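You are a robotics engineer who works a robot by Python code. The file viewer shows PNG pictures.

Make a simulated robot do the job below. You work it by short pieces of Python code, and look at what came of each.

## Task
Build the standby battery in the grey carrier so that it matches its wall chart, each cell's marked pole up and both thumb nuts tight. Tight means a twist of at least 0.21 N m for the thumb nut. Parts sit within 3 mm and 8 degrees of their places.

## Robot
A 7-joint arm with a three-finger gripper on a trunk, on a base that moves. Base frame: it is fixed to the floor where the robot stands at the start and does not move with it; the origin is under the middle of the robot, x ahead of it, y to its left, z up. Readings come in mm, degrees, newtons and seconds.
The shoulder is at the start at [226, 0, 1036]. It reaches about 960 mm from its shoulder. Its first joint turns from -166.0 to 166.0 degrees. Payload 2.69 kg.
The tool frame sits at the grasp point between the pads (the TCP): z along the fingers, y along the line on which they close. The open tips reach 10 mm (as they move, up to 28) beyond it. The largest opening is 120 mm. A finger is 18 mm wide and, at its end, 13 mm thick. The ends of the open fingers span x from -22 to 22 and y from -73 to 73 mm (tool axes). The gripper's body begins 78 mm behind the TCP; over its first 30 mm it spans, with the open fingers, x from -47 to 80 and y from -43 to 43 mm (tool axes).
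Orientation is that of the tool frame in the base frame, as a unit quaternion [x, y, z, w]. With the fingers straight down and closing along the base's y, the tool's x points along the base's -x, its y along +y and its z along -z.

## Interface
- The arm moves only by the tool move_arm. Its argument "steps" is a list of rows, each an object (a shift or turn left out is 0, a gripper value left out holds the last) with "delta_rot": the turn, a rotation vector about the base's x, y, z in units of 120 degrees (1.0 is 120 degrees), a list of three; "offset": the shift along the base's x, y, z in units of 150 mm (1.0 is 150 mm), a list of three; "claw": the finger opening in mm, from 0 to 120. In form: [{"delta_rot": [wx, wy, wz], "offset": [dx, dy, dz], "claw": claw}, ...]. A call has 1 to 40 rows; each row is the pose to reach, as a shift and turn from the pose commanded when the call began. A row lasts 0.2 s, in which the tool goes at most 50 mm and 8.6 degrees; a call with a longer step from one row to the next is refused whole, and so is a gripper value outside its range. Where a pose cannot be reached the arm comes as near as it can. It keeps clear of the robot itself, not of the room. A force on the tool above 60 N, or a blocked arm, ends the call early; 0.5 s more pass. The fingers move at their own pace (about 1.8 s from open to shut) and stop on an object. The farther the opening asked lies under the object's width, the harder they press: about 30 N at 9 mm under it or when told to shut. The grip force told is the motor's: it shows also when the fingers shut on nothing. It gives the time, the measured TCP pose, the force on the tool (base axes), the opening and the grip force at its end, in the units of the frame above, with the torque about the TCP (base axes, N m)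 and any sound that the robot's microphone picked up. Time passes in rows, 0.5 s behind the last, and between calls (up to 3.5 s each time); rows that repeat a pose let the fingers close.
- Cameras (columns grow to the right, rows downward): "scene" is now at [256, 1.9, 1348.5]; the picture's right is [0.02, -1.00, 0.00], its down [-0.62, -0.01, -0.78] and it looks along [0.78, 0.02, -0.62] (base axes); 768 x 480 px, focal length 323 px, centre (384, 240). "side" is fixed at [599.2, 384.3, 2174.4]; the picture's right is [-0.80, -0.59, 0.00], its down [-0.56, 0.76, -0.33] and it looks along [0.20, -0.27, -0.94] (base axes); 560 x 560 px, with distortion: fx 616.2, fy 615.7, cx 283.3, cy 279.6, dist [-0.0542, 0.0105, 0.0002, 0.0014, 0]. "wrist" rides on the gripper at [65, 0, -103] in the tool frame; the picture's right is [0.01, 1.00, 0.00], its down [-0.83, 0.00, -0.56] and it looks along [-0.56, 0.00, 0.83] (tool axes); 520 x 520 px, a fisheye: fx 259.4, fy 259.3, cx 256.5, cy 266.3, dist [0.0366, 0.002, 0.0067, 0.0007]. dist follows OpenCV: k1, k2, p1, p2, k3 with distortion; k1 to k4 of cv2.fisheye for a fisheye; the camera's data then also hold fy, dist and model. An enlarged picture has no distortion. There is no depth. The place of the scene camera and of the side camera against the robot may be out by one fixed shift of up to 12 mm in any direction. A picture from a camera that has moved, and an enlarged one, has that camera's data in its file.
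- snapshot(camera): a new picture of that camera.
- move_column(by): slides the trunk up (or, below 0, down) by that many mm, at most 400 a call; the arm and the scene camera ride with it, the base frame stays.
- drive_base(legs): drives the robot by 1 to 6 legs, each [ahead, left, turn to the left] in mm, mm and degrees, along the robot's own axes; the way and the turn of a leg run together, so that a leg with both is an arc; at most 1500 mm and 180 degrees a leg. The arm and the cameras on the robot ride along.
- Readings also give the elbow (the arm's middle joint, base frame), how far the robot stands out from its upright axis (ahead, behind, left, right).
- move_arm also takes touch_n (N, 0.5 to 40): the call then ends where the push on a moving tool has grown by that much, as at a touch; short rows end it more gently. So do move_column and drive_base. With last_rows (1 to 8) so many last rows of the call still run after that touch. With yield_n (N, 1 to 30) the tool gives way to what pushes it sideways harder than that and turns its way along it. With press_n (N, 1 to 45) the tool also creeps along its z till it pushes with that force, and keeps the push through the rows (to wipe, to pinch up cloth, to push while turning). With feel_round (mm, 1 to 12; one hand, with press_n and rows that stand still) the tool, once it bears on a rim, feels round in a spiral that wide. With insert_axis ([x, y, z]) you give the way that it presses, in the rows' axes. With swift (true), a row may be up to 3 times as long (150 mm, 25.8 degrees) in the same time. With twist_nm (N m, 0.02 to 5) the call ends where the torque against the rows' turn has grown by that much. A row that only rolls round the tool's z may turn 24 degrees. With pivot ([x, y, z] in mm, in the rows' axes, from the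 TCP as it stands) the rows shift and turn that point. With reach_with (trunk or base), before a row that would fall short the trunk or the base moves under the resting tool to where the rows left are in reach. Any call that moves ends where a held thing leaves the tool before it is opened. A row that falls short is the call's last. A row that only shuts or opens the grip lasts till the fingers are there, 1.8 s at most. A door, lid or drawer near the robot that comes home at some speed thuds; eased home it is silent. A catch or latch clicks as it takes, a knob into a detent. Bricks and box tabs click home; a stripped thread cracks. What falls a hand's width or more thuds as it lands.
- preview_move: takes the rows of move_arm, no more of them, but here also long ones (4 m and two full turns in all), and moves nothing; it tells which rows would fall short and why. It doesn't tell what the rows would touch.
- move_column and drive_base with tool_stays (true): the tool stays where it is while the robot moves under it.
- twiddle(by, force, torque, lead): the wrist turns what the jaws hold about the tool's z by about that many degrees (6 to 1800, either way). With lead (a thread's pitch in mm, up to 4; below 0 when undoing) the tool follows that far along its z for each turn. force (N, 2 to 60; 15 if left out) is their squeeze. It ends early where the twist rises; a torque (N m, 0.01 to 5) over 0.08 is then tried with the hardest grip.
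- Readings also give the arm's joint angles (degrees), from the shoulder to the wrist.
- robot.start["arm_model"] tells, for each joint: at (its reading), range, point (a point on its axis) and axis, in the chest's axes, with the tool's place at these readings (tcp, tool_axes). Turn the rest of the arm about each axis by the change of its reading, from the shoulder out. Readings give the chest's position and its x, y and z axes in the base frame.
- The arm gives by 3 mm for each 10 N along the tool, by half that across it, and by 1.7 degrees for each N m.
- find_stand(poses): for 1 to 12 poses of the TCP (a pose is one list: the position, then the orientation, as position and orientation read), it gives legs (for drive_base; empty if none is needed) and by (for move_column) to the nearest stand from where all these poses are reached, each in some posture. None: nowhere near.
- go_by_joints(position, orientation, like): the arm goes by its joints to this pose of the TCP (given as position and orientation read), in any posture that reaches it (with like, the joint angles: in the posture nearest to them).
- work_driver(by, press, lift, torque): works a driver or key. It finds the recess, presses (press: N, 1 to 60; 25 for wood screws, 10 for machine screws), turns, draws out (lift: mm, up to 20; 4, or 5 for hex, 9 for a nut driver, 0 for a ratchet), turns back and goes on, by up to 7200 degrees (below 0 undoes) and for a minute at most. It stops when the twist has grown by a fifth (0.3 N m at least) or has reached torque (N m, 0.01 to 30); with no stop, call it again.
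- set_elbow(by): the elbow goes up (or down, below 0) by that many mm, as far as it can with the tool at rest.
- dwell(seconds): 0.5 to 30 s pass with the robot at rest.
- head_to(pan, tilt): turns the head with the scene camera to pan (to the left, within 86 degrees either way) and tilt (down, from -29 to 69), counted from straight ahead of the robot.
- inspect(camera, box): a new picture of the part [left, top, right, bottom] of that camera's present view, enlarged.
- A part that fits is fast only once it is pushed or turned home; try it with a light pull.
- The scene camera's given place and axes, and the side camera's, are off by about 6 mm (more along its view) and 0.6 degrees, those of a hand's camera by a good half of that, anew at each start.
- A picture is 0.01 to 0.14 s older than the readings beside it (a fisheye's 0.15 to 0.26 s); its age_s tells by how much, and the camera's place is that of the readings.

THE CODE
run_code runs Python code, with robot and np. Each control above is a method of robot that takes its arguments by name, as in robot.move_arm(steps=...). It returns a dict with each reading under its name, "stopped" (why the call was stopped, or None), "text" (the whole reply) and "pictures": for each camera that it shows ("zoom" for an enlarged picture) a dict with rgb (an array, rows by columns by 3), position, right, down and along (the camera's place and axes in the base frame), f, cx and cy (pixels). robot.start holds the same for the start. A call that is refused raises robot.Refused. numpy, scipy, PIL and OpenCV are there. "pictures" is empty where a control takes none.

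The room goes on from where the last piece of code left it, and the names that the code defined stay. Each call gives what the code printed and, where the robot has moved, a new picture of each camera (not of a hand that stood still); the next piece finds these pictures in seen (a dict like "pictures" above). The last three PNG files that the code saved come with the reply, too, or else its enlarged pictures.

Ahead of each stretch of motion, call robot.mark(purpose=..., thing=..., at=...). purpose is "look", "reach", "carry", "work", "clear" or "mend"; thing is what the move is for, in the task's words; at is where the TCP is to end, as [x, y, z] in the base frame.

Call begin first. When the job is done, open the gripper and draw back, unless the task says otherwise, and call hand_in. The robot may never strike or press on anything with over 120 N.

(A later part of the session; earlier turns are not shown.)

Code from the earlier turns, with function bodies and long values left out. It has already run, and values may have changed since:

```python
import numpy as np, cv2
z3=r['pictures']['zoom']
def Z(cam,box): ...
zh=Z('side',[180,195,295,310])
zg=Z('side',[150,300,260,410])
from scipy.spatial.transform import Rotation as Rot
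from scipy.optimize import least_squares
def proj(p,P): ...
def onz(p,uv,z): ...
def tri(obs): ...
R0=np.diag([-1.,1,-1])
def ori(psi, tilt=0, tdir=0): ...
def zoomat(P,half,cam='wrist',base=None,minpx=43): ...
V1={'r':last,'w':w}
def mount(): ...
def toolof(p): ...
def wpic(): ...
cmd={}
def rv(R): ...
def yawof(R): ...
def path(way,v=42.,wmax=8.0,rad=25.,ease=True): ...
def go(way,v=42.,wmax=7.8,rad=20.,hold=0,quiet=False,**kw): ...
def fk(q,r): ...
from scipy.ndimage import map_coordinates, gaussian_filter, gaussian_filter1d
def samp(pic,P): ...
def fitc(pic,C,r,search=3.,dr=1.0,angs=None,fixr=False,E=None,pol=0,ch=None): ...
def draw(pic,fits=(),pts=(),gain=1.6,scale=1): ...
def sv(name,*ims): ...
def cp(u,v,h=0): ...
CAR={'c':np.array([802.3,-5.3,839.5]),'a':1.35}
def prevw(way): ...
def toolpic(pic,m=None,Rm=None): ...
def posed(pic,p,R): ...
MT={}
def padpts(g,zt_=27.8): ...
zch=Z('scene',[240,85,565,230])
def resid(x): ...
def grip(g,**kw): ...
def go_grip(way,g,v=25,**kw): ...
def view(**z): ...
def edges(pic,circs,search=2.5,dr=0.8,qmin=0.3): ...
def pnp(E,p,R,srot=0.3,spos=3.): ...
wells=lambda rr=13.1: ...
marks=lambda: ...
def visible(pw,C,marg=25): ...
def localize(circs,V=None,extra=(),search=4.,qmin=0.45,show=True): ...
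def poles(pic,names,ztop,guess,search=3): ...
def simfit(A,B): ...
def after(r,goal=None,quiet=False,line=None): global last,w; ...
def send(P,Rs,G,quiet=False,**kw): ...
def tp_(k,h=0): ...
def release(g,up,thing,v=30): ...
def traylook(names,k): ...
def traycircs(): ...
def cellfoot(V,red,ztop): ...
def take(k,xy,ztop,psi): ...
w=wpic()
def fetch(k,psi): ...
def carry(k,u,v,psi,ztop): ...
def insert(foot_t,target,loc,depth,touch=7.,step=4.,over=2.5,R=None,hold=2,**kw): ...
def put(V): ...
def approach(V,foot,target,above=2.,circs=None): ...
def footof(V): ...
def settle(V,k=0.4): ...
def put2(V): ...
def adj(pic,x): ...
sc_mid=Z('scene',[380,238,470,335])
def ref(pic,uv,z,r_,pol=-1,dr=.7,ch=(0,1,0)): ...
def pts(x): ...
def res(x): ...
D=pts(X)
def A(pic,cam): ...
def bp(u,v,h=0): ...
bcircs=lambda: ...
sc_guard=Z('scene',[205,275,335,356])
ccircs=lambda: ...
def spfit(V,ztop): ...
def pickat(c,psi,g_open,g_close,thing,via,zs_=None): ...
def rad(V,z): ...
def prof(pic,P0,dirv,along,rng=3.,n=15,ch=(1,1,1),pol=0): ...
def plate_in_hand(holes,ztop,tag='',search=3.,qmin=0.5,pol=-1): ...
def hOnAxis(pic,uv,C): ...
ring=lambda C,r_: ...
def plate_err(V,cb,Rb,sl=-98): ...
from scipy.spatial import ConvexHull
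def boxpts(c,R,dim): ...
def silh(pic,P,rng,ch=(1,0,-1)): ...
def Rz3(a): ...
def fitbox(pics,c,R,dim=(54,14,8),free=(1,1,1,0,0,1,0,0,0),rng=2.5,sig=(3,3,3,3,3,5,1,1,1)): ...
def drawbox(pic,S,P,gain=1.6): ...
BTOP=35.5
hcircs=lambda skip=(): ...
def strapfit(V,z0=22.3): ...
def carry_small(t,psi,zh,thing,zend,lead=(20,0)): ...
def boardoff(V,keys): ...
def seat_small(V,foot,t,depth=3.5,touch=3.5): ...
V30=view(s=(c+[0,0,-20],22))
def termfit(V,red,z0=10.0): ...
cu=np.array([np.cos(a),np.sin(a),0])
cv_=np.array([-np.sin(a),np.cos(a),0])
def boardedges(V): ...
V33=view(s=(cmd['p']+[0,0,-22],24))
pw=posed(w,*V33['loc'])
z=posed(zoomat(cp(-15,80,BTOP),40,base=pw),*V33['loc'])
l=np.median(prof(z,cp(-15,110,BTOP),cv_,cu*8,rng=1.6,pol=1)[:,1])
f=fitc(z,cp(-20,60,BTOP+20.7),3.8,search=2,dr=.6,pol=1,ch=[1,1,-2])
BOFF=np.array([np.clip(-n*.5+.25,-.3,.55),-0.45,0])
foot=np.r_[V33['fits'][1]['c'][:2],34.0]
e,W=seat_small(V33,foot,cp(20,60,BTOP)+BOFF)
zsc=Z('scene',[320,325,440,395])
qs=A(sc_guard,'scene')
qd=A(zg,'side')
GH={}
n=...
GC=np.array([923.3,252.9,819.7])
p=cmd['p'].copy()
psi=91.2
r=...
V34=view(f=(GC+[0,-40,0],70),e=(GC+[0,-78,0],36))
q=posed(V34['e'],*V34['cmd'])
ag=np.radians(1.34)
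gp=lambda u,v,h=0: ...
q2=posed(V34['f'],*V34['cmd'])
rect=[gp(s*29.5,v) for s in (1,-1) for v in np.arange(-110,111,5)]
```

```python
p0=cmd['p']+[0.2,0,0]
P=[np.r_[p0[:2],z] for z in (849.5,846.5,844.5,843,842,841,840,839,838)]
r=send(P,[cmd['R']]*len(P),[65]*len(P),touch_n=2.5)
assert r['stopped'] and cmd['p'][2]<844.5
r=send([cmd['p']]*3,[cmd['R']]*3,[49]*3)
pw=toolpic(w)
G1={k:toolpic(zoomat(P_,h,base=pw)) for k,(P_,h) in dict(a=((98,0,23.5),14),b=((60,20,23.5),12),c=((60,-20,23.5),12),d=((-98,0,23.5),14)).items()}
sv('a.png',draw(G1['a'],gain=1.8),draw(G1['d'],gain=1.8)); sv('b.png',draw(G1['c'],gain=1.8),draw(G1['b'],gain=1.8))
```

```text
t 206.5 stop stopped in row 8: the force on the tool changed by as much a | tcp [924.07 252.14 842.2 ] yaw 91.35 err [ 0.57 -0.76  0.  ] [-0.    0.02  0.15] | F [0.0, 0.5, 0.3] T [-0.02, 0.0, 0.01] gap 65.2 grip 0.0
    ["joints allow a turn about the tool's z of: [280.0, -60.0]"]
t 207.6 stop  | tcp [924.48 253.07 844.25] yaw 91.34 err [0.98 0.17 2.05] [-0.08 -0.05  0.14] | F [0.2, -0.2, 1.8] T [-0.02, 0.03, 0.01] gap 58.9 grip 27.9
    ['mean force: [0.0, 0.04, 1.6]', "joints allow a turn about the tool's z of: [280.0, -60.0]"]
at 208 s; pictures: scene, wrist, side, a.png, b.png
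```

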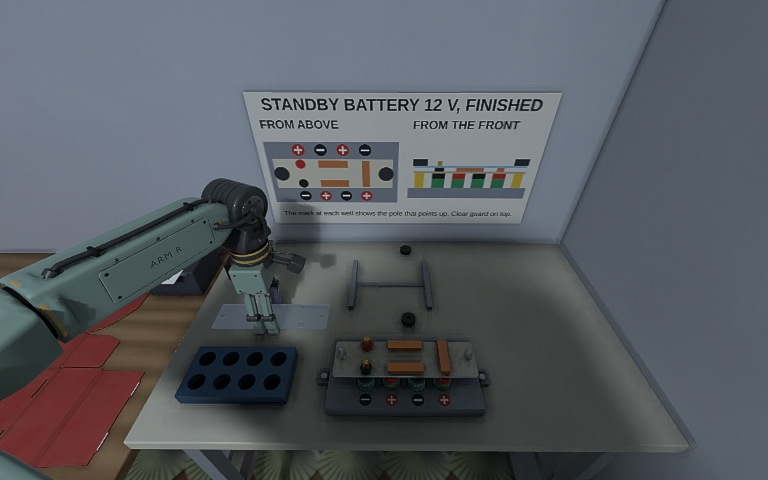

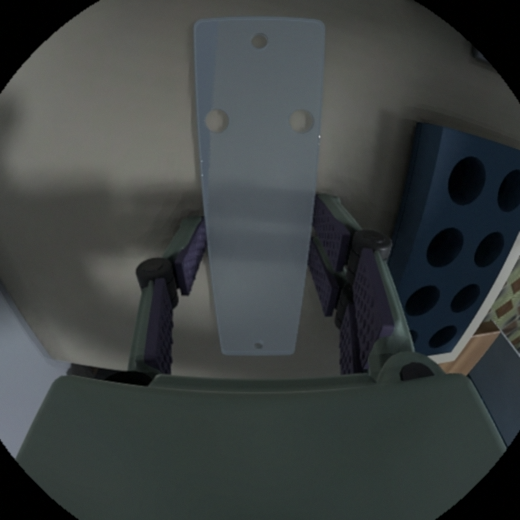

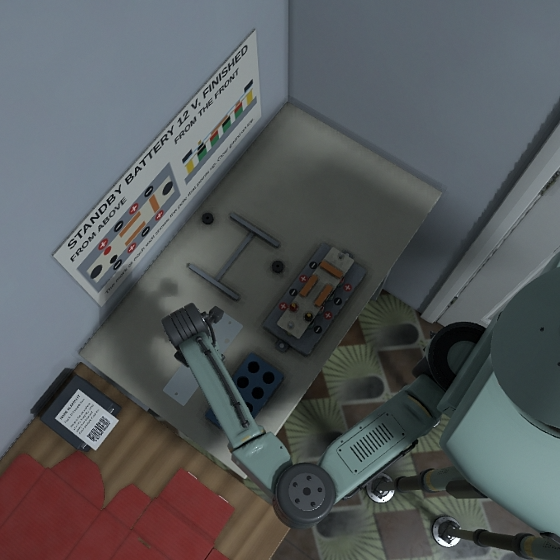

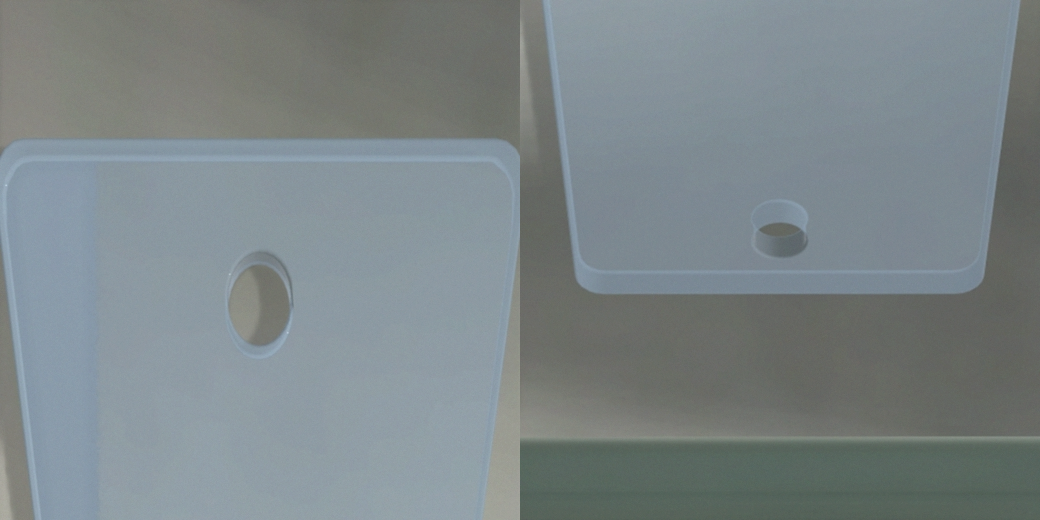

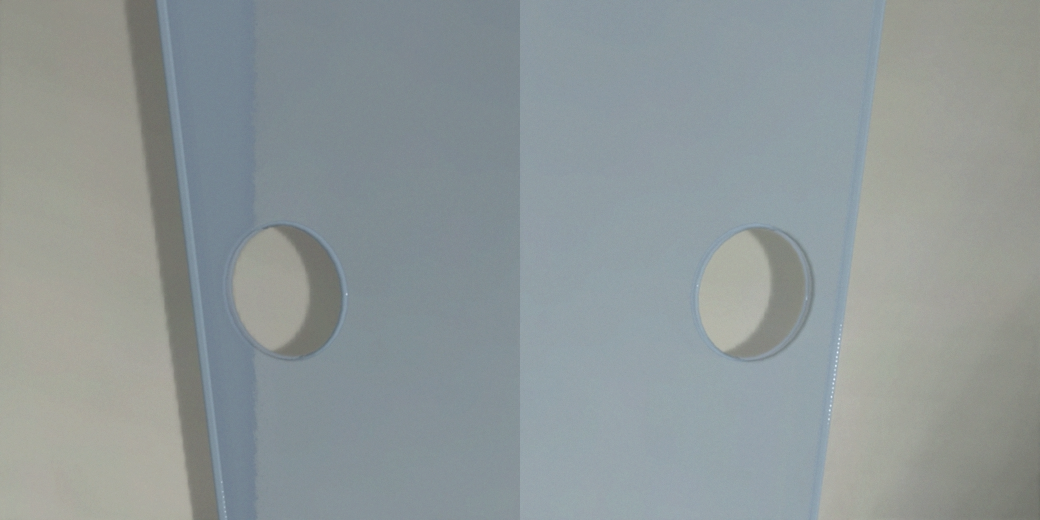

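```python
def guard_in_hand(z0=23.6,tag=''):
    pw=toolpic(w); pics=[toolpic(zoomat(P_,h,base=pw)) for P_,h in (((88,0,z0),36),((-85,0,z0),40))]
    c=np.array([0,0,z0]); R=np.eye(3)
    for it in range(2):
        E=[]
        for pic,s in zip(pics,(1,-1)):
            for P0,dv,al,kind in (((110*s,0,0),(s,0,0),(0,22,0),0),((88*s,29.5,0),(0,1,0),(16,0,0),1),((88*s,-29.5,0),(0,-1,0),(16,0,0),1)):
                P0=np.array(P0,float);dv=np.array(dv,float);al=np.array(al,float)
                o=prof(pic,c+R@P0,R@dv,R@al,rng=2.5 if it==0 else 1.2,ch=(-1,0,1),pol=1)
                for s_,t_ in o:
                    Xp=c+R@(P0+s_*al+t_*dv); d=Xp-MT['m']; E.append((d/np.linalg.norm(d),P0,dv))
        def res(x):
            RR=Rot.from_rotvec(np.radians(x[3:6])).as_matrix(); cc=np.array([0,0,z0])+x[:3]; out=[]
            for d,P0,dv in E:
                Xp=MT['m']+d*((cc-MT['m'])@RR[:,2])/(d@RR[:,2]); out.append(((RR.T@(Xp-cc)-P0)@dv-x[6])/.1)
            return np.r_[out,x[:3]/3,x[3]/.3,x[4]/2,x[5]/2,x[6]/.05]
        s_=least_squares(res,np.zeros(7),loss='soft_l1'); x=s_.x; c=np.array([0,0,z0])+x[:3]; R=Rot.from_rotvec(np.radians(x[3:6])).as_matrix()
    print('guard in hand',tag,c,'rot',x[3:6],'grow %.2f'%x[6],'res %.3f'%(np.median(np.abs(s_.fun))*.1))
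    return c,R
cg,Rg=guard_in_hand(tag='on table')
print(onz(G1['a'],[(260,299)],cg[2]),onz(G1['d'],[(260,240)],cg[2]))
t=cp(0,0); p=cmd['p'].copy(); psi=CAR['a']-90-0.45
robot.mark(purpose='carry',thing='clear guard',at=[float(t[0]),float(t[1]),911.])
P,Rs,G=path([(p+[0,0,30],None,None),((p[0]-3,p[1]-8,948),86,None),((868,130,954),0,None),((t[0]+4,t[1]+8,952),psi,None),((t[0],t[1],946),psi,None),((t[0],t[1],934),psi,None)],v=30,wmax=7.6,rad=14)
P=[p+[0,0,3]]+P+[P[-1]]*3; Rs=[cmd['R']]+Rs+[Rs[-1]]*3; G=[49]*len(P); print(len(P))
r=send(P,Rs,G)
V35=view(); localize(marks(),V35)
cg2,Rg2=guard_in_hand(tag='hover')
e,yw=plate_err(V35,cg,Rg@R0)
ze=zoomat(cp(0,80,64),32,base=posed(w,*V35['loc'])); zsc=Z('scene',[320,320,490,400]); sv('a.png',draw(ze,gain=2)); sv('b.png',draw(zsc,scale=2))
```

```text
guard in hand on table [-0.05 -0.13 24.57] rot [0.08 0.02 0.02] grow -0.02 res 0.024
[[98.03 -0.05 24.57]] [[-97.92  -0.13  24.57]]
33
t 214.3 stop  | tcp [802.45  -4.11 934.57] yaw -89.10 err [ 0.15 -0.61  0.57] [-0.12 -0.21  0.  ] | F [-0.3, -0.4, -0.1] T [0.0, 0.0, -0.01] gap 58.9 grip 27.0
    ['mean force: [0.37, -0.05, -0.88]', "joints allow a turn about the tool's z of: [160.0, -90.0]"]
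loc: used [('m00', np.float64(0.59)), ('m01', np.float64(0.57)), ('m02', np.float64(0.72)), ('m03', np.float64(0.67)), ('m10', np.float64(0.61)), ('m11', np.float64(0.57)), ('m12', np.float64(0.34)), ('m13', np.float64(0.57))] dp [-0.61 -1.01  0.01] drot [-0.2  -0.03  0.24] res 0.067
guard in hand hover [ 0.31 -0.03 24.71] rot [ 0.06 -0.21  0.09] grow -0.08 res 0.064
left [-0.33 -1.14 69.63] right [-1.1  -1.15 70.26] yaw err -0.23
at 214 s; pictures: scene, wrist, side, a.png, b.png
```

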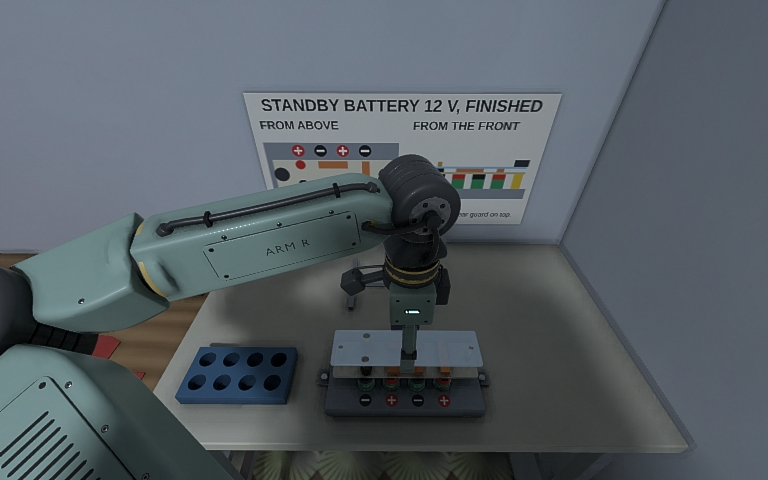

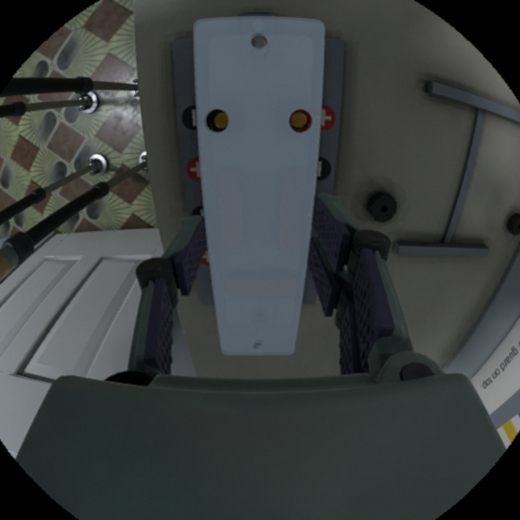

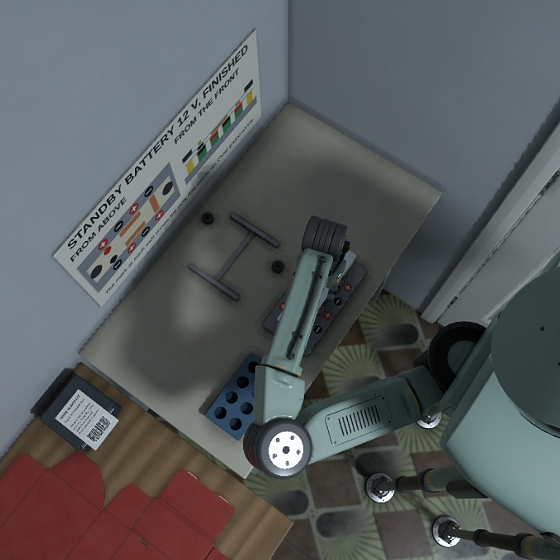

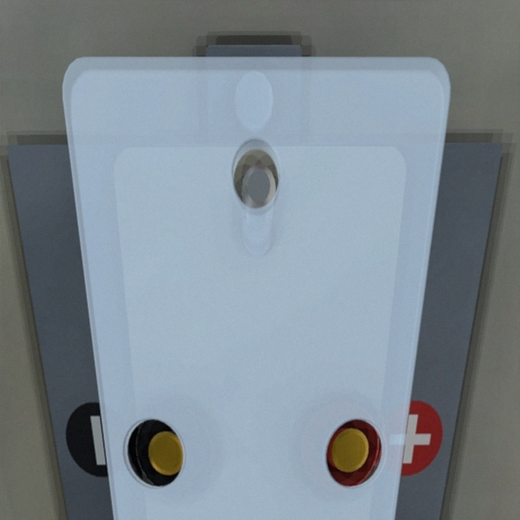

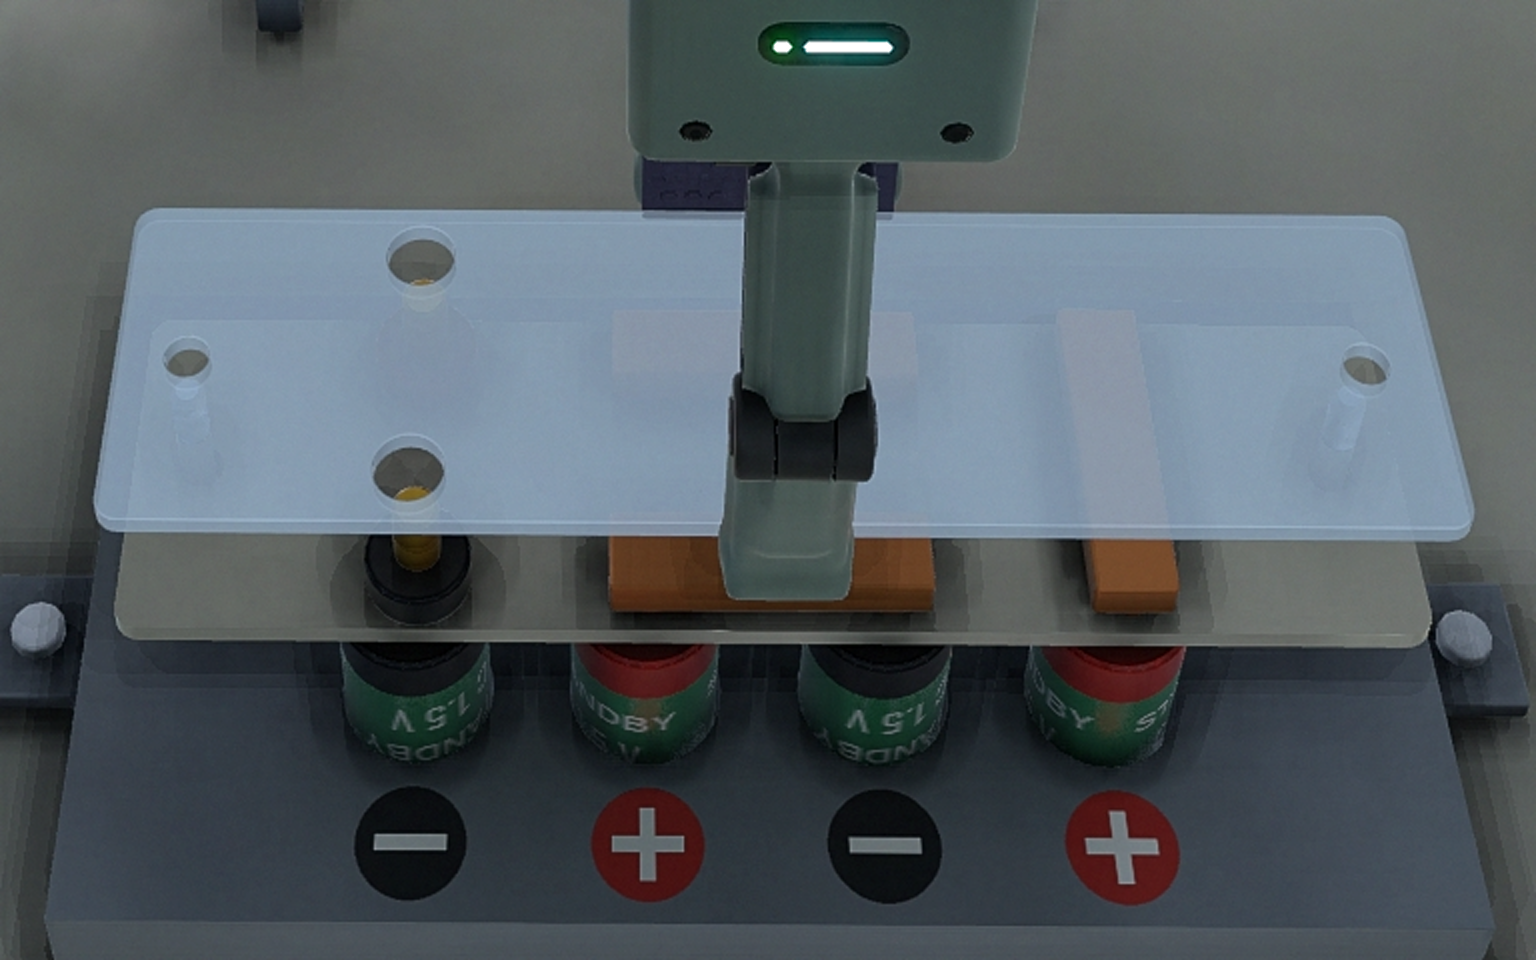

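```python
q=cmd['p']+[0.35,0.65,-3.4]; R=ori(yawof(cmd['R'])+0.08)
r=send([q+[0,0,1.5],q,q,q],[R]*4,[49]*4)
V36=view(); localize(marks(),V36); e,yw=plate_err(V36,cg,Rg@R0)
ze=zoomat(cp(0,80,64),32,base=posed(w,*V36['loc'])); sv('a.png',draw(ze,gain=2))
```

```text
t 215.2 stop  | tcp [802.98  -3.15 932.02] yaw -88.87 err [ 0.33 -0.3   1.42] [-0.12 -0.11  0.15] | F [0.4, -0.1, -0.5] T [0.02, 0.0, 0.02] gap 58.9 grip 27.7
    ['mean force: [0.05, -0.34, -1.01]', "joints allow a turn about the tool's z of: [160.0, -90.0]"]
loc: used [('m00', np.float64(0.64)), ('m01', np.float64(0.64)), ('m02', np.float64(0.71)), ('m03', np.float64(0.58)), ('m10', np.float64(0.59)), ('m11', np.float64(0.53)), ('m12', np.float64(0.46)), ('m13', np.float64(0.43))] dp [ 0.61 -0.13  1.11] drot [-0.21 -0.02  0.24] res 0.071
left [ 1.08  0.38 67.31] right [ 0.6   0.37 67.97] yaw err -0.14
at 215 s; pictures: scene, wrist, side, a.png
```

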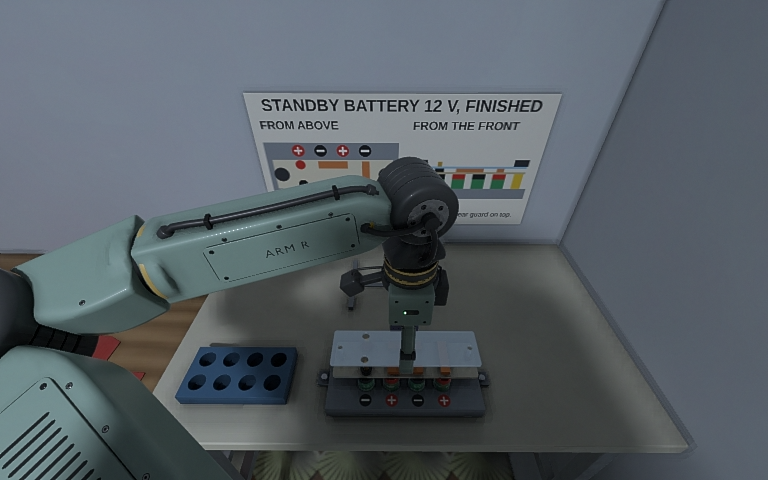

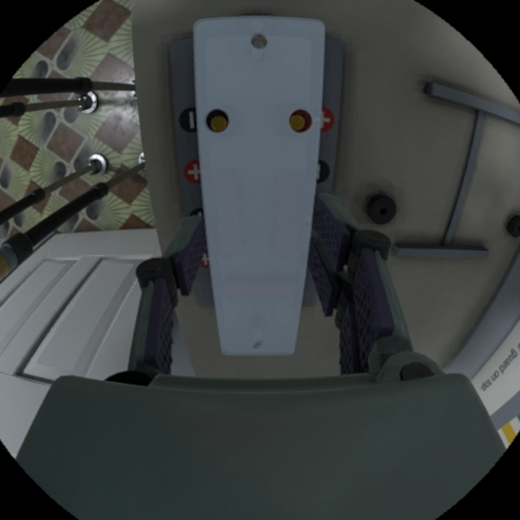

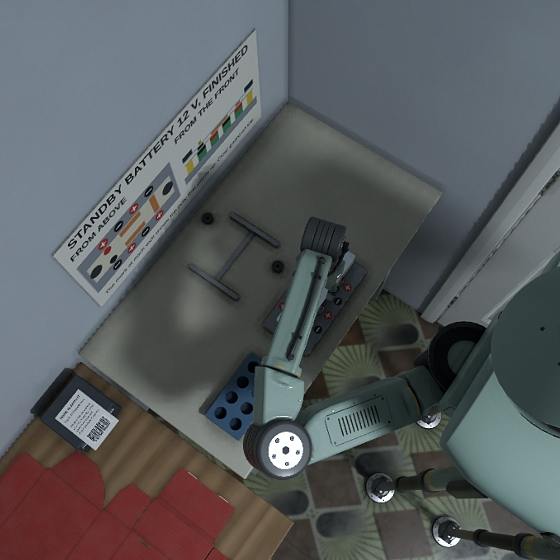

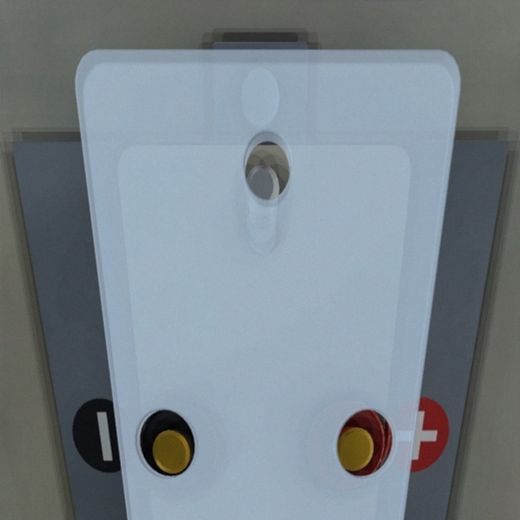

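```python
p0=cmd['p']+[-0.75,-0.4,0]; R=ori(yawof(cmd['R'])+0.08)
P=[p0+[0,0,-z] for z in (0.5,1.7,3,4.5,6,8,11,14,17,19,20.2,20.2,20.2)]
r=send(P,[R]*len(P),[49]*len(P),touch_n=4)
V37=view(); localize(marks(),V37); cg2,Rg2=guard_in_hand(tag='down'); e,yw=plate_err(V37,cg,Rg@R0)
zsc=Z('scene',[320,325,490,405]); sv('a.png',draw(zsc,scale=2))
```

```text
t 217.8 stop stopped in row 10: the force on the tool changed by as much  | tcp [802.08  -3.11 916.44] yaw -88.91 err [0.18 0.14 0.  ] [-0.25 -0.02  0.03] | F [-0.3, 0.5, -0.3] T [-0.02, -0.02, 0.0] gap 58.9 grip 27.7
    ["joints allow a turn about the tool's z of: [160.0, -110.0]"]
loc: used [('m00', np.float64(0.7)), ('m01', np.float64(0.72)), ('m02', np.float64(0.53)), ('m03', np.float64(0.49)), ('m10', np.float64(0.71)), ('m11', np.float64(0.71)), ('m12', np.float64(0.39)), ('m13', np.float64(0.47))] dp [0.15 0.08 0.1 ] drot [-0.08  0.08  0.14] res 0.053
guard in hand down [-0.2  -0.09 24.36] rot [0.13 0.22 0.05] grow -0.02 res 0.031
left [-0.14  0.25 52.36] right [-0.69  0.24 52.58] yaw err -0.16
at 218 s; pictures: scene, wrist, side, a.png
```

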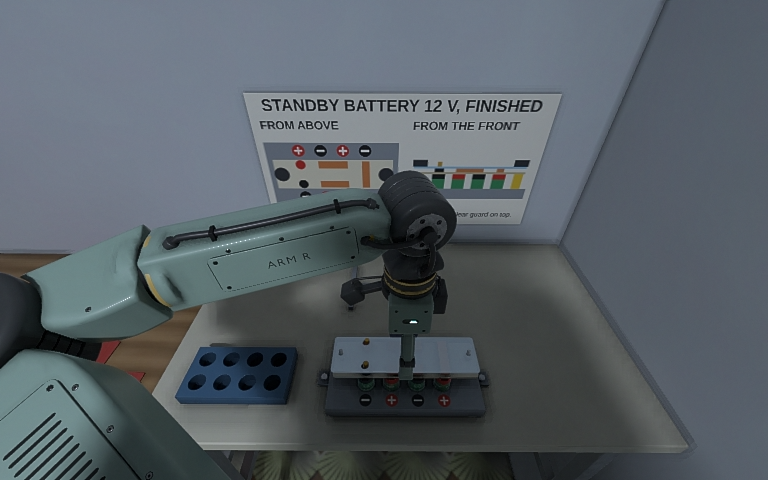

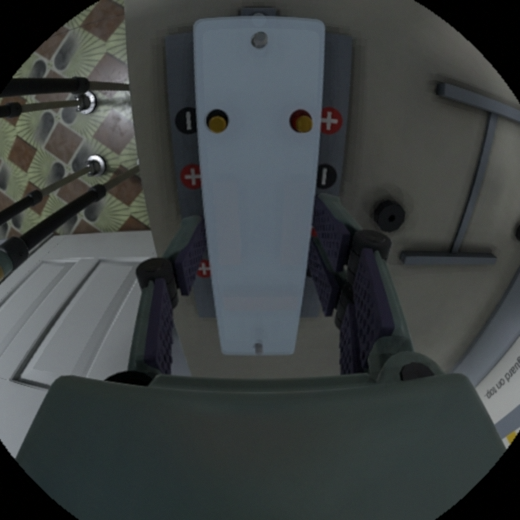

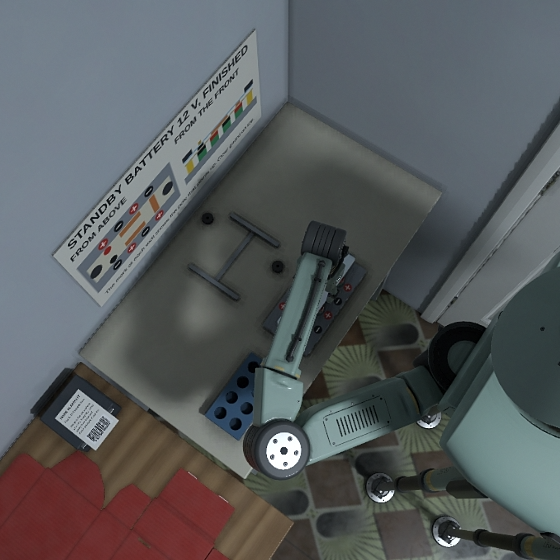

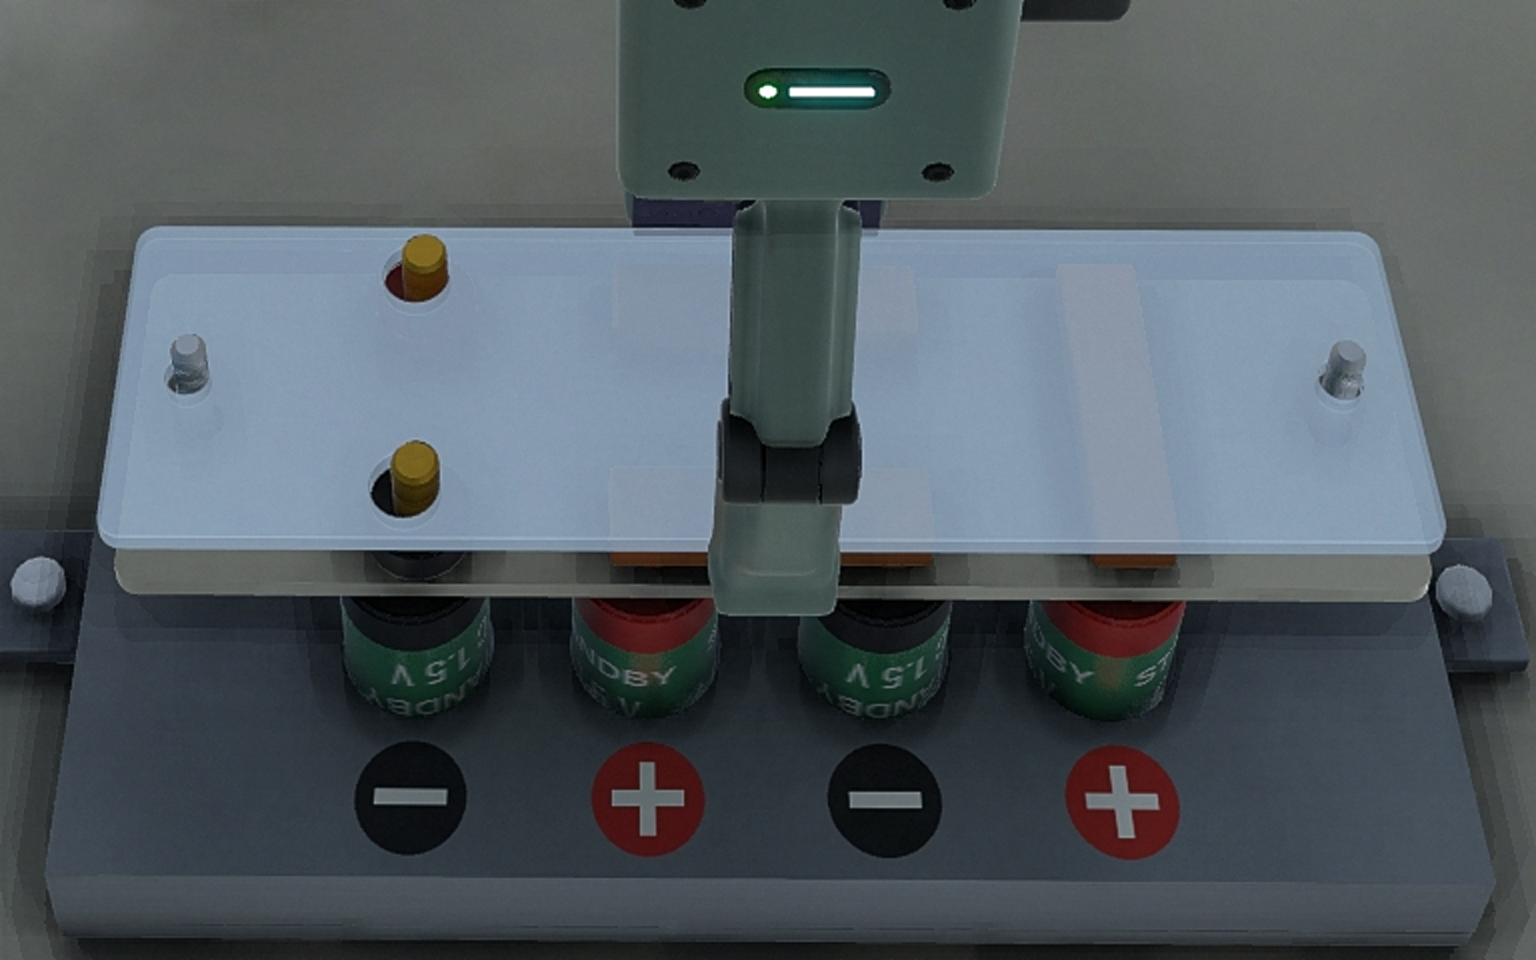

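```python
p0=cmd['p']+[0.4,-0.3,0]; R=ori(yawof(cmd['R'])+0.14)
P=[p0+[0,0,-z] for z in (0.3,1.5,2.8,4,5,5.8,5.8,5.8)]
r=send(P,[R]*len(P),[49]*len(P),touch_n=6)
V38=view(); localize(marks(),V38); cg2,Rg2=guard_in_hand(tag='down'); e,yw=plate_err(V38,cg2,Rg2@R0)
zsc=Z('scene',[320,325,490,405]); sv('a.png',draw(zsc,scale=2))
```

```text
t 220.1 stop  | tcp [801.66  -3.73 911.88] yaw -88.45 err [-0.64 -0.18  1.24] [-0.05 -0.05  0.35] | F [0.3, 1.4, 3.5] T [0.03, 0.04, 0.02] gap 58.9 grip 27.5
    ['mean force: [-0.12, 0.2, -0.49]', "joints allow a turn about the tool's z of: [160.0, -120.0]"]
loc: used [('m00', np.float64(0.76)), ('m01', np.float64(0.8)), ('m02', np.float64(0.32)), ('m03', np.float64(0.48)), ('m10', np.float64(0.73)), ('m11', np.float64(0.73)), ('m12', np.float64(0.44)), ('m13', np.float64(0.5))] dp [ 0.15 -0.54  2.13] drot [-0.17 -0.06  0.46] res 0.073
guard in hand down [ 0.07 -0.1  24.65] rot [ 0.1  -0.05  0.04] grow -0.03 res 0.035
left [-0.38 -0.61 48.24] right [ 0.52 -0.58 49.  ] yaw err 0.26
at 220 s; pictures: scene, wrist, side, a.png
```

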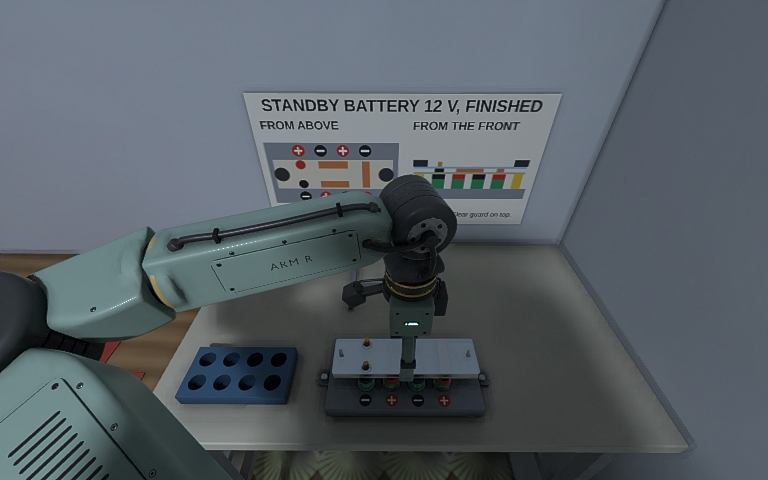

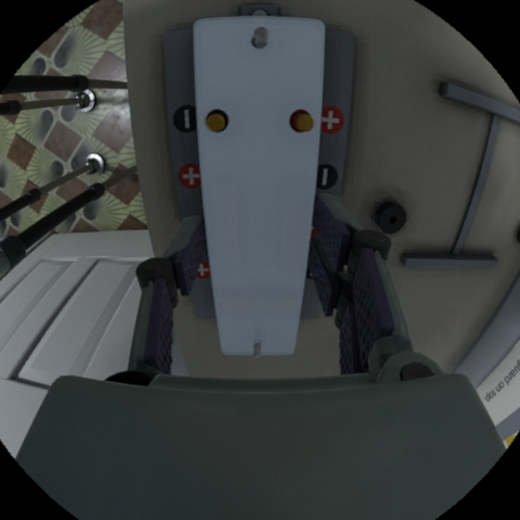

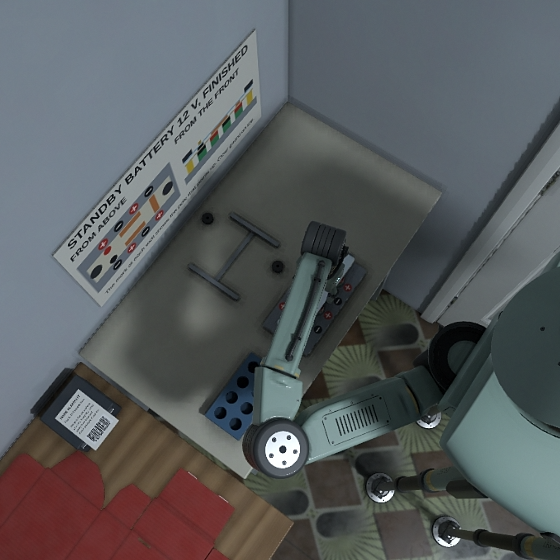

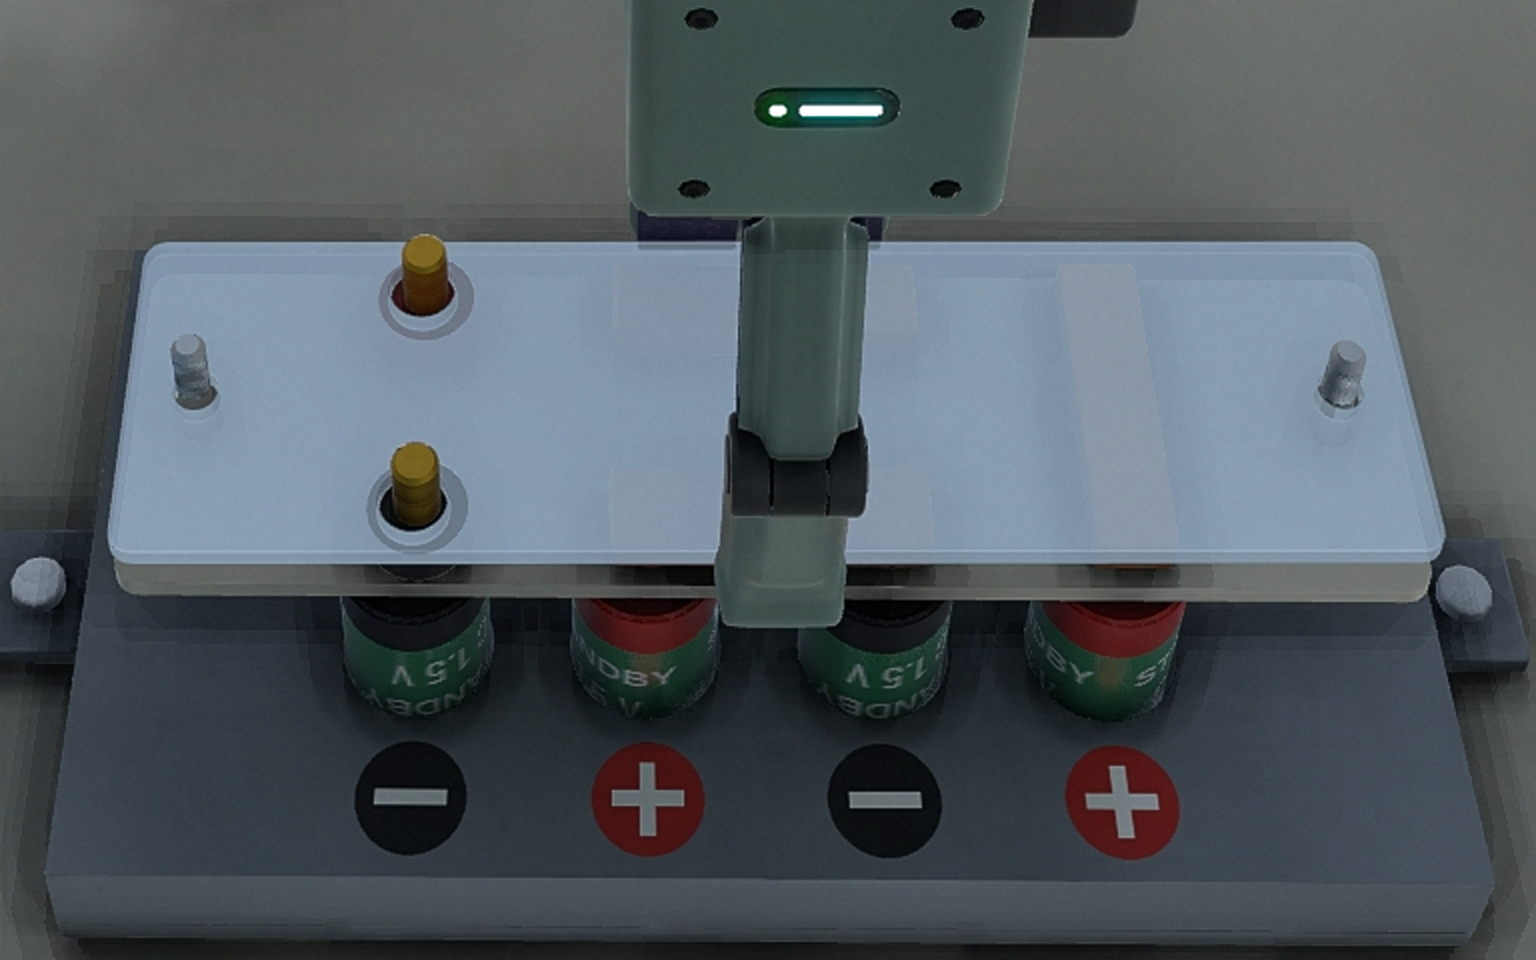

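```python
def prism(c,R,Rc,H,n=10):
    a=np.arange(n)*2*np.pi/n+np.pi/n  # a flat faces local x
    top=np.c_[Rc*np.cos(a),Rc*np.sin(a),np.zeros(n)]
    return c+np.r_[top,top-[0,0,H]]@R.T
def silh_dark(pic,P,rng):
    uv=proj(pic,P); hv=ConvexHull(uv).vertices; S=[]; k=pic['f']/np.linalg.norm(P[0]-pic['position'])
    rgb=pic['rgb'].astype(np.float32); im=np.log(rgb[...,1]+6)
    for i,j in zip(hv,np.roll(hv,-1)):
        d=uv[j]-uv[i]; L=np.linalg.norm(d)
        if L<2*k: continue
        n=np.array([d[1],-d[0]])/L; t=np.arange(-rng*k,rng*k,.25)
        for s in np.linspace(.2,.8,5):
            q=uv[i]+s*d+t[:,None]*n; I=map_coordinates(im,[q[:,1]-.5,q[:,0]-.5],order=1,cval=np.nan)
            if np.isnan(I).any(): continue
            g=gaussian_filter1d(I,4,order=1,mode='nearest'); m=g.argmax()
            if 0<m<len(t)-1 and I[m:].max()-I[:m].min()>0.25: S.append((i,j,q[m],k))
    return S
def fitnut(pics,c,R,Rc=14.,H=14.,free=(1,1,1,0,0,1,1,1),rng=1.5,sig=(3,3,3,3,3,10,1,1),scan=True):
    free=np.array(free,bool); sig=np.array(sig,float); best=None
    def mk(x): return prism(c+x[:3],Rot.from_rotvec(np.radians([x[3],x[4],0])).as_matrix()@R@Rz3(x[5]),Rc+x[6],H+x[7])
    for a0 in ((-12,0,12) if scan else (0,)):
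        x=np.zeros(8); x[5]=a0
        for it in range(3):
            SS=[silh_dark(p,mk(x),rng if it==0 else 0.8) for p in pics]
            def res(y):
                z=x.copy(); z[free]=y; P=mk(z); out=[]
                for p,S in zip(pics,SS):
                    uv=proj(p,P)
                    for i,j,q,k in S:
                        d=uv[j]-uv[i]; out.append(((q-uv[i])@[d[1],-d[0]])/np.linalg.norm(d)/k/.12)
                return np.r_[out,y/sig[free]*(np.arange(8)[free]!=5)]
            s=least_squares(res,x[free],loss='soft_l1'); s=least_squares(res,s.x,loss='cauchy'); x[free]=s.x
        sc_=s.cost/len(s.fun)
        if best is None or sc_<best[0]: best=(sc_,x.copy(),SS)
    sc_,x,SS=best
    return {'c':c+x[:3],'ang':(x[5]+18)%36-18,'tilt':x[3:5],'Rc':Rc+x[6],'H':H+x[7],'SS':SS,'P':mk(x),'cost':sc_}
nN=fitnut([A(sc_mid,'scene'),A(zh,'side'),A(z3,'side')],D['nutNear'],np.eye(3)); nF=fitnut([A(sc_mid,'scene'),A(zh,'side'),A(V1['small'],'w1')],D['nutFar'],np.eye(3))
for n in (nN,nF): print({k:v for k,v in n.items() if k not in('SS','P')})
pl=posed(w,*V38['loc']); zn=posed(zoomat(D['nutNear']+[0,0,-6],20,base=pl),*V38['loc'])
n2=fitnut([zn],nN['c'],Rz3(nN['ang']),nN['Rc'],nN['H'],free=(1,1,0,0,0,1,0,0),scan=False); print(n2['c'],n2['ang'],n2['cost'])
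f=fitc(zn,n2['c'],3.1,search=.7,dr=.6,pol=-1); print(f['c'],f['r'],f['q'])
sv('a.png',drawbox(zn,n2['SS'][0],n2['P'],gain=2.5)); sv('b.png',drawbox(A(sc_mid,'scene'),nN['SS'][0]+nF['SS'][0],np.r_[nN['P'],nF['P']],gain=2))
```

```text
{'c': array([918.07, -16.11, 829.1 ]), 'ang': np.float64(9.933724220454526), 'tilt': array([0., 0.]), 'Rc': np.float64(14.025573100528954), 'H': np.float64(9.44212770821634), 'cost': np.float64(0.36383555099224785)}
{'c': array([1126.5 ,  -16.06,  828.89]), 'ang': np.float64(17.275508139123758), 'tilt': array([0., 0.]), 'Rc': np.float64(13.920147468841833), 'H': np.float64(13.420748779883661), 'cost': np.float64(0.40149202238695214)}
[917.89 -15.43 829.1 ] 0.48893276685210907 0.7346211772004168
[917.82 -15.9  829.1 ] 3.220725948821519 0.9444444444444444
at 220 s; pictures: a.png, b.png
```

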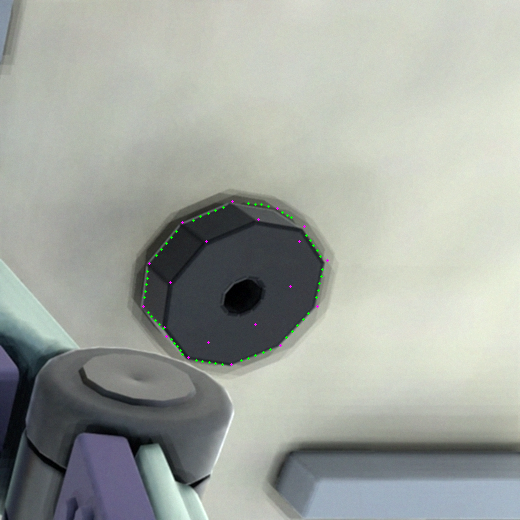

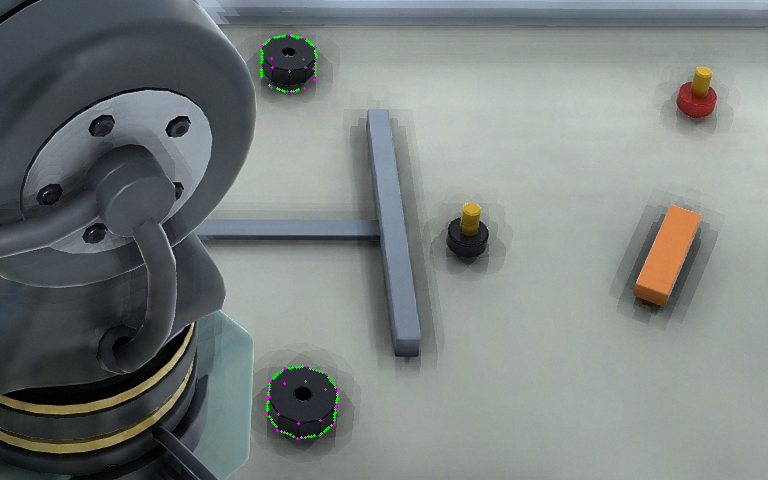

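```python
def crop(pic,P,h,s,gain=3):
    u=proj(pic,P)[0].astype(int); im=draw(pic,gain=gain); im=np.pad(im,((h,h),(h,h),(0,0))); c=im[u[1]:u[1]+2*h,u[0]:u[0]+2*h]; return cv2.resize(c,(s,s),interpolation=cv2.INTER_CUBIC)
pl=posed(w,*V38['loc']); zf=posed(zoomat(D['nutFar']+[0,0,-6],20,base=pl),*V38['loc'])
sv('a.png',crop(A(sc_mid,'scene'),D['nutFar']+[0,0,-6],45,520),crop(A(sc_mid,'scene'),D['nutNear']+[0,0,-6],55,520),crop(A(zch,'scene'),D['nutFar']+[0,0,-6],22,520))
sv('b.png',crop(zf,D['nutFar']+[0,0,-6],110,520,2.2),crop(posed(V30['nF'],*V30['cmd']),D['nutFar']+[0,0,-6],140,520,2.5),crop(posed(V30['nN'],*V30['cmd']),D['nutNear']+[0,0,-6],150,520,2.5))
```

```text
at 220 s; pictures: a.png, b.png
```

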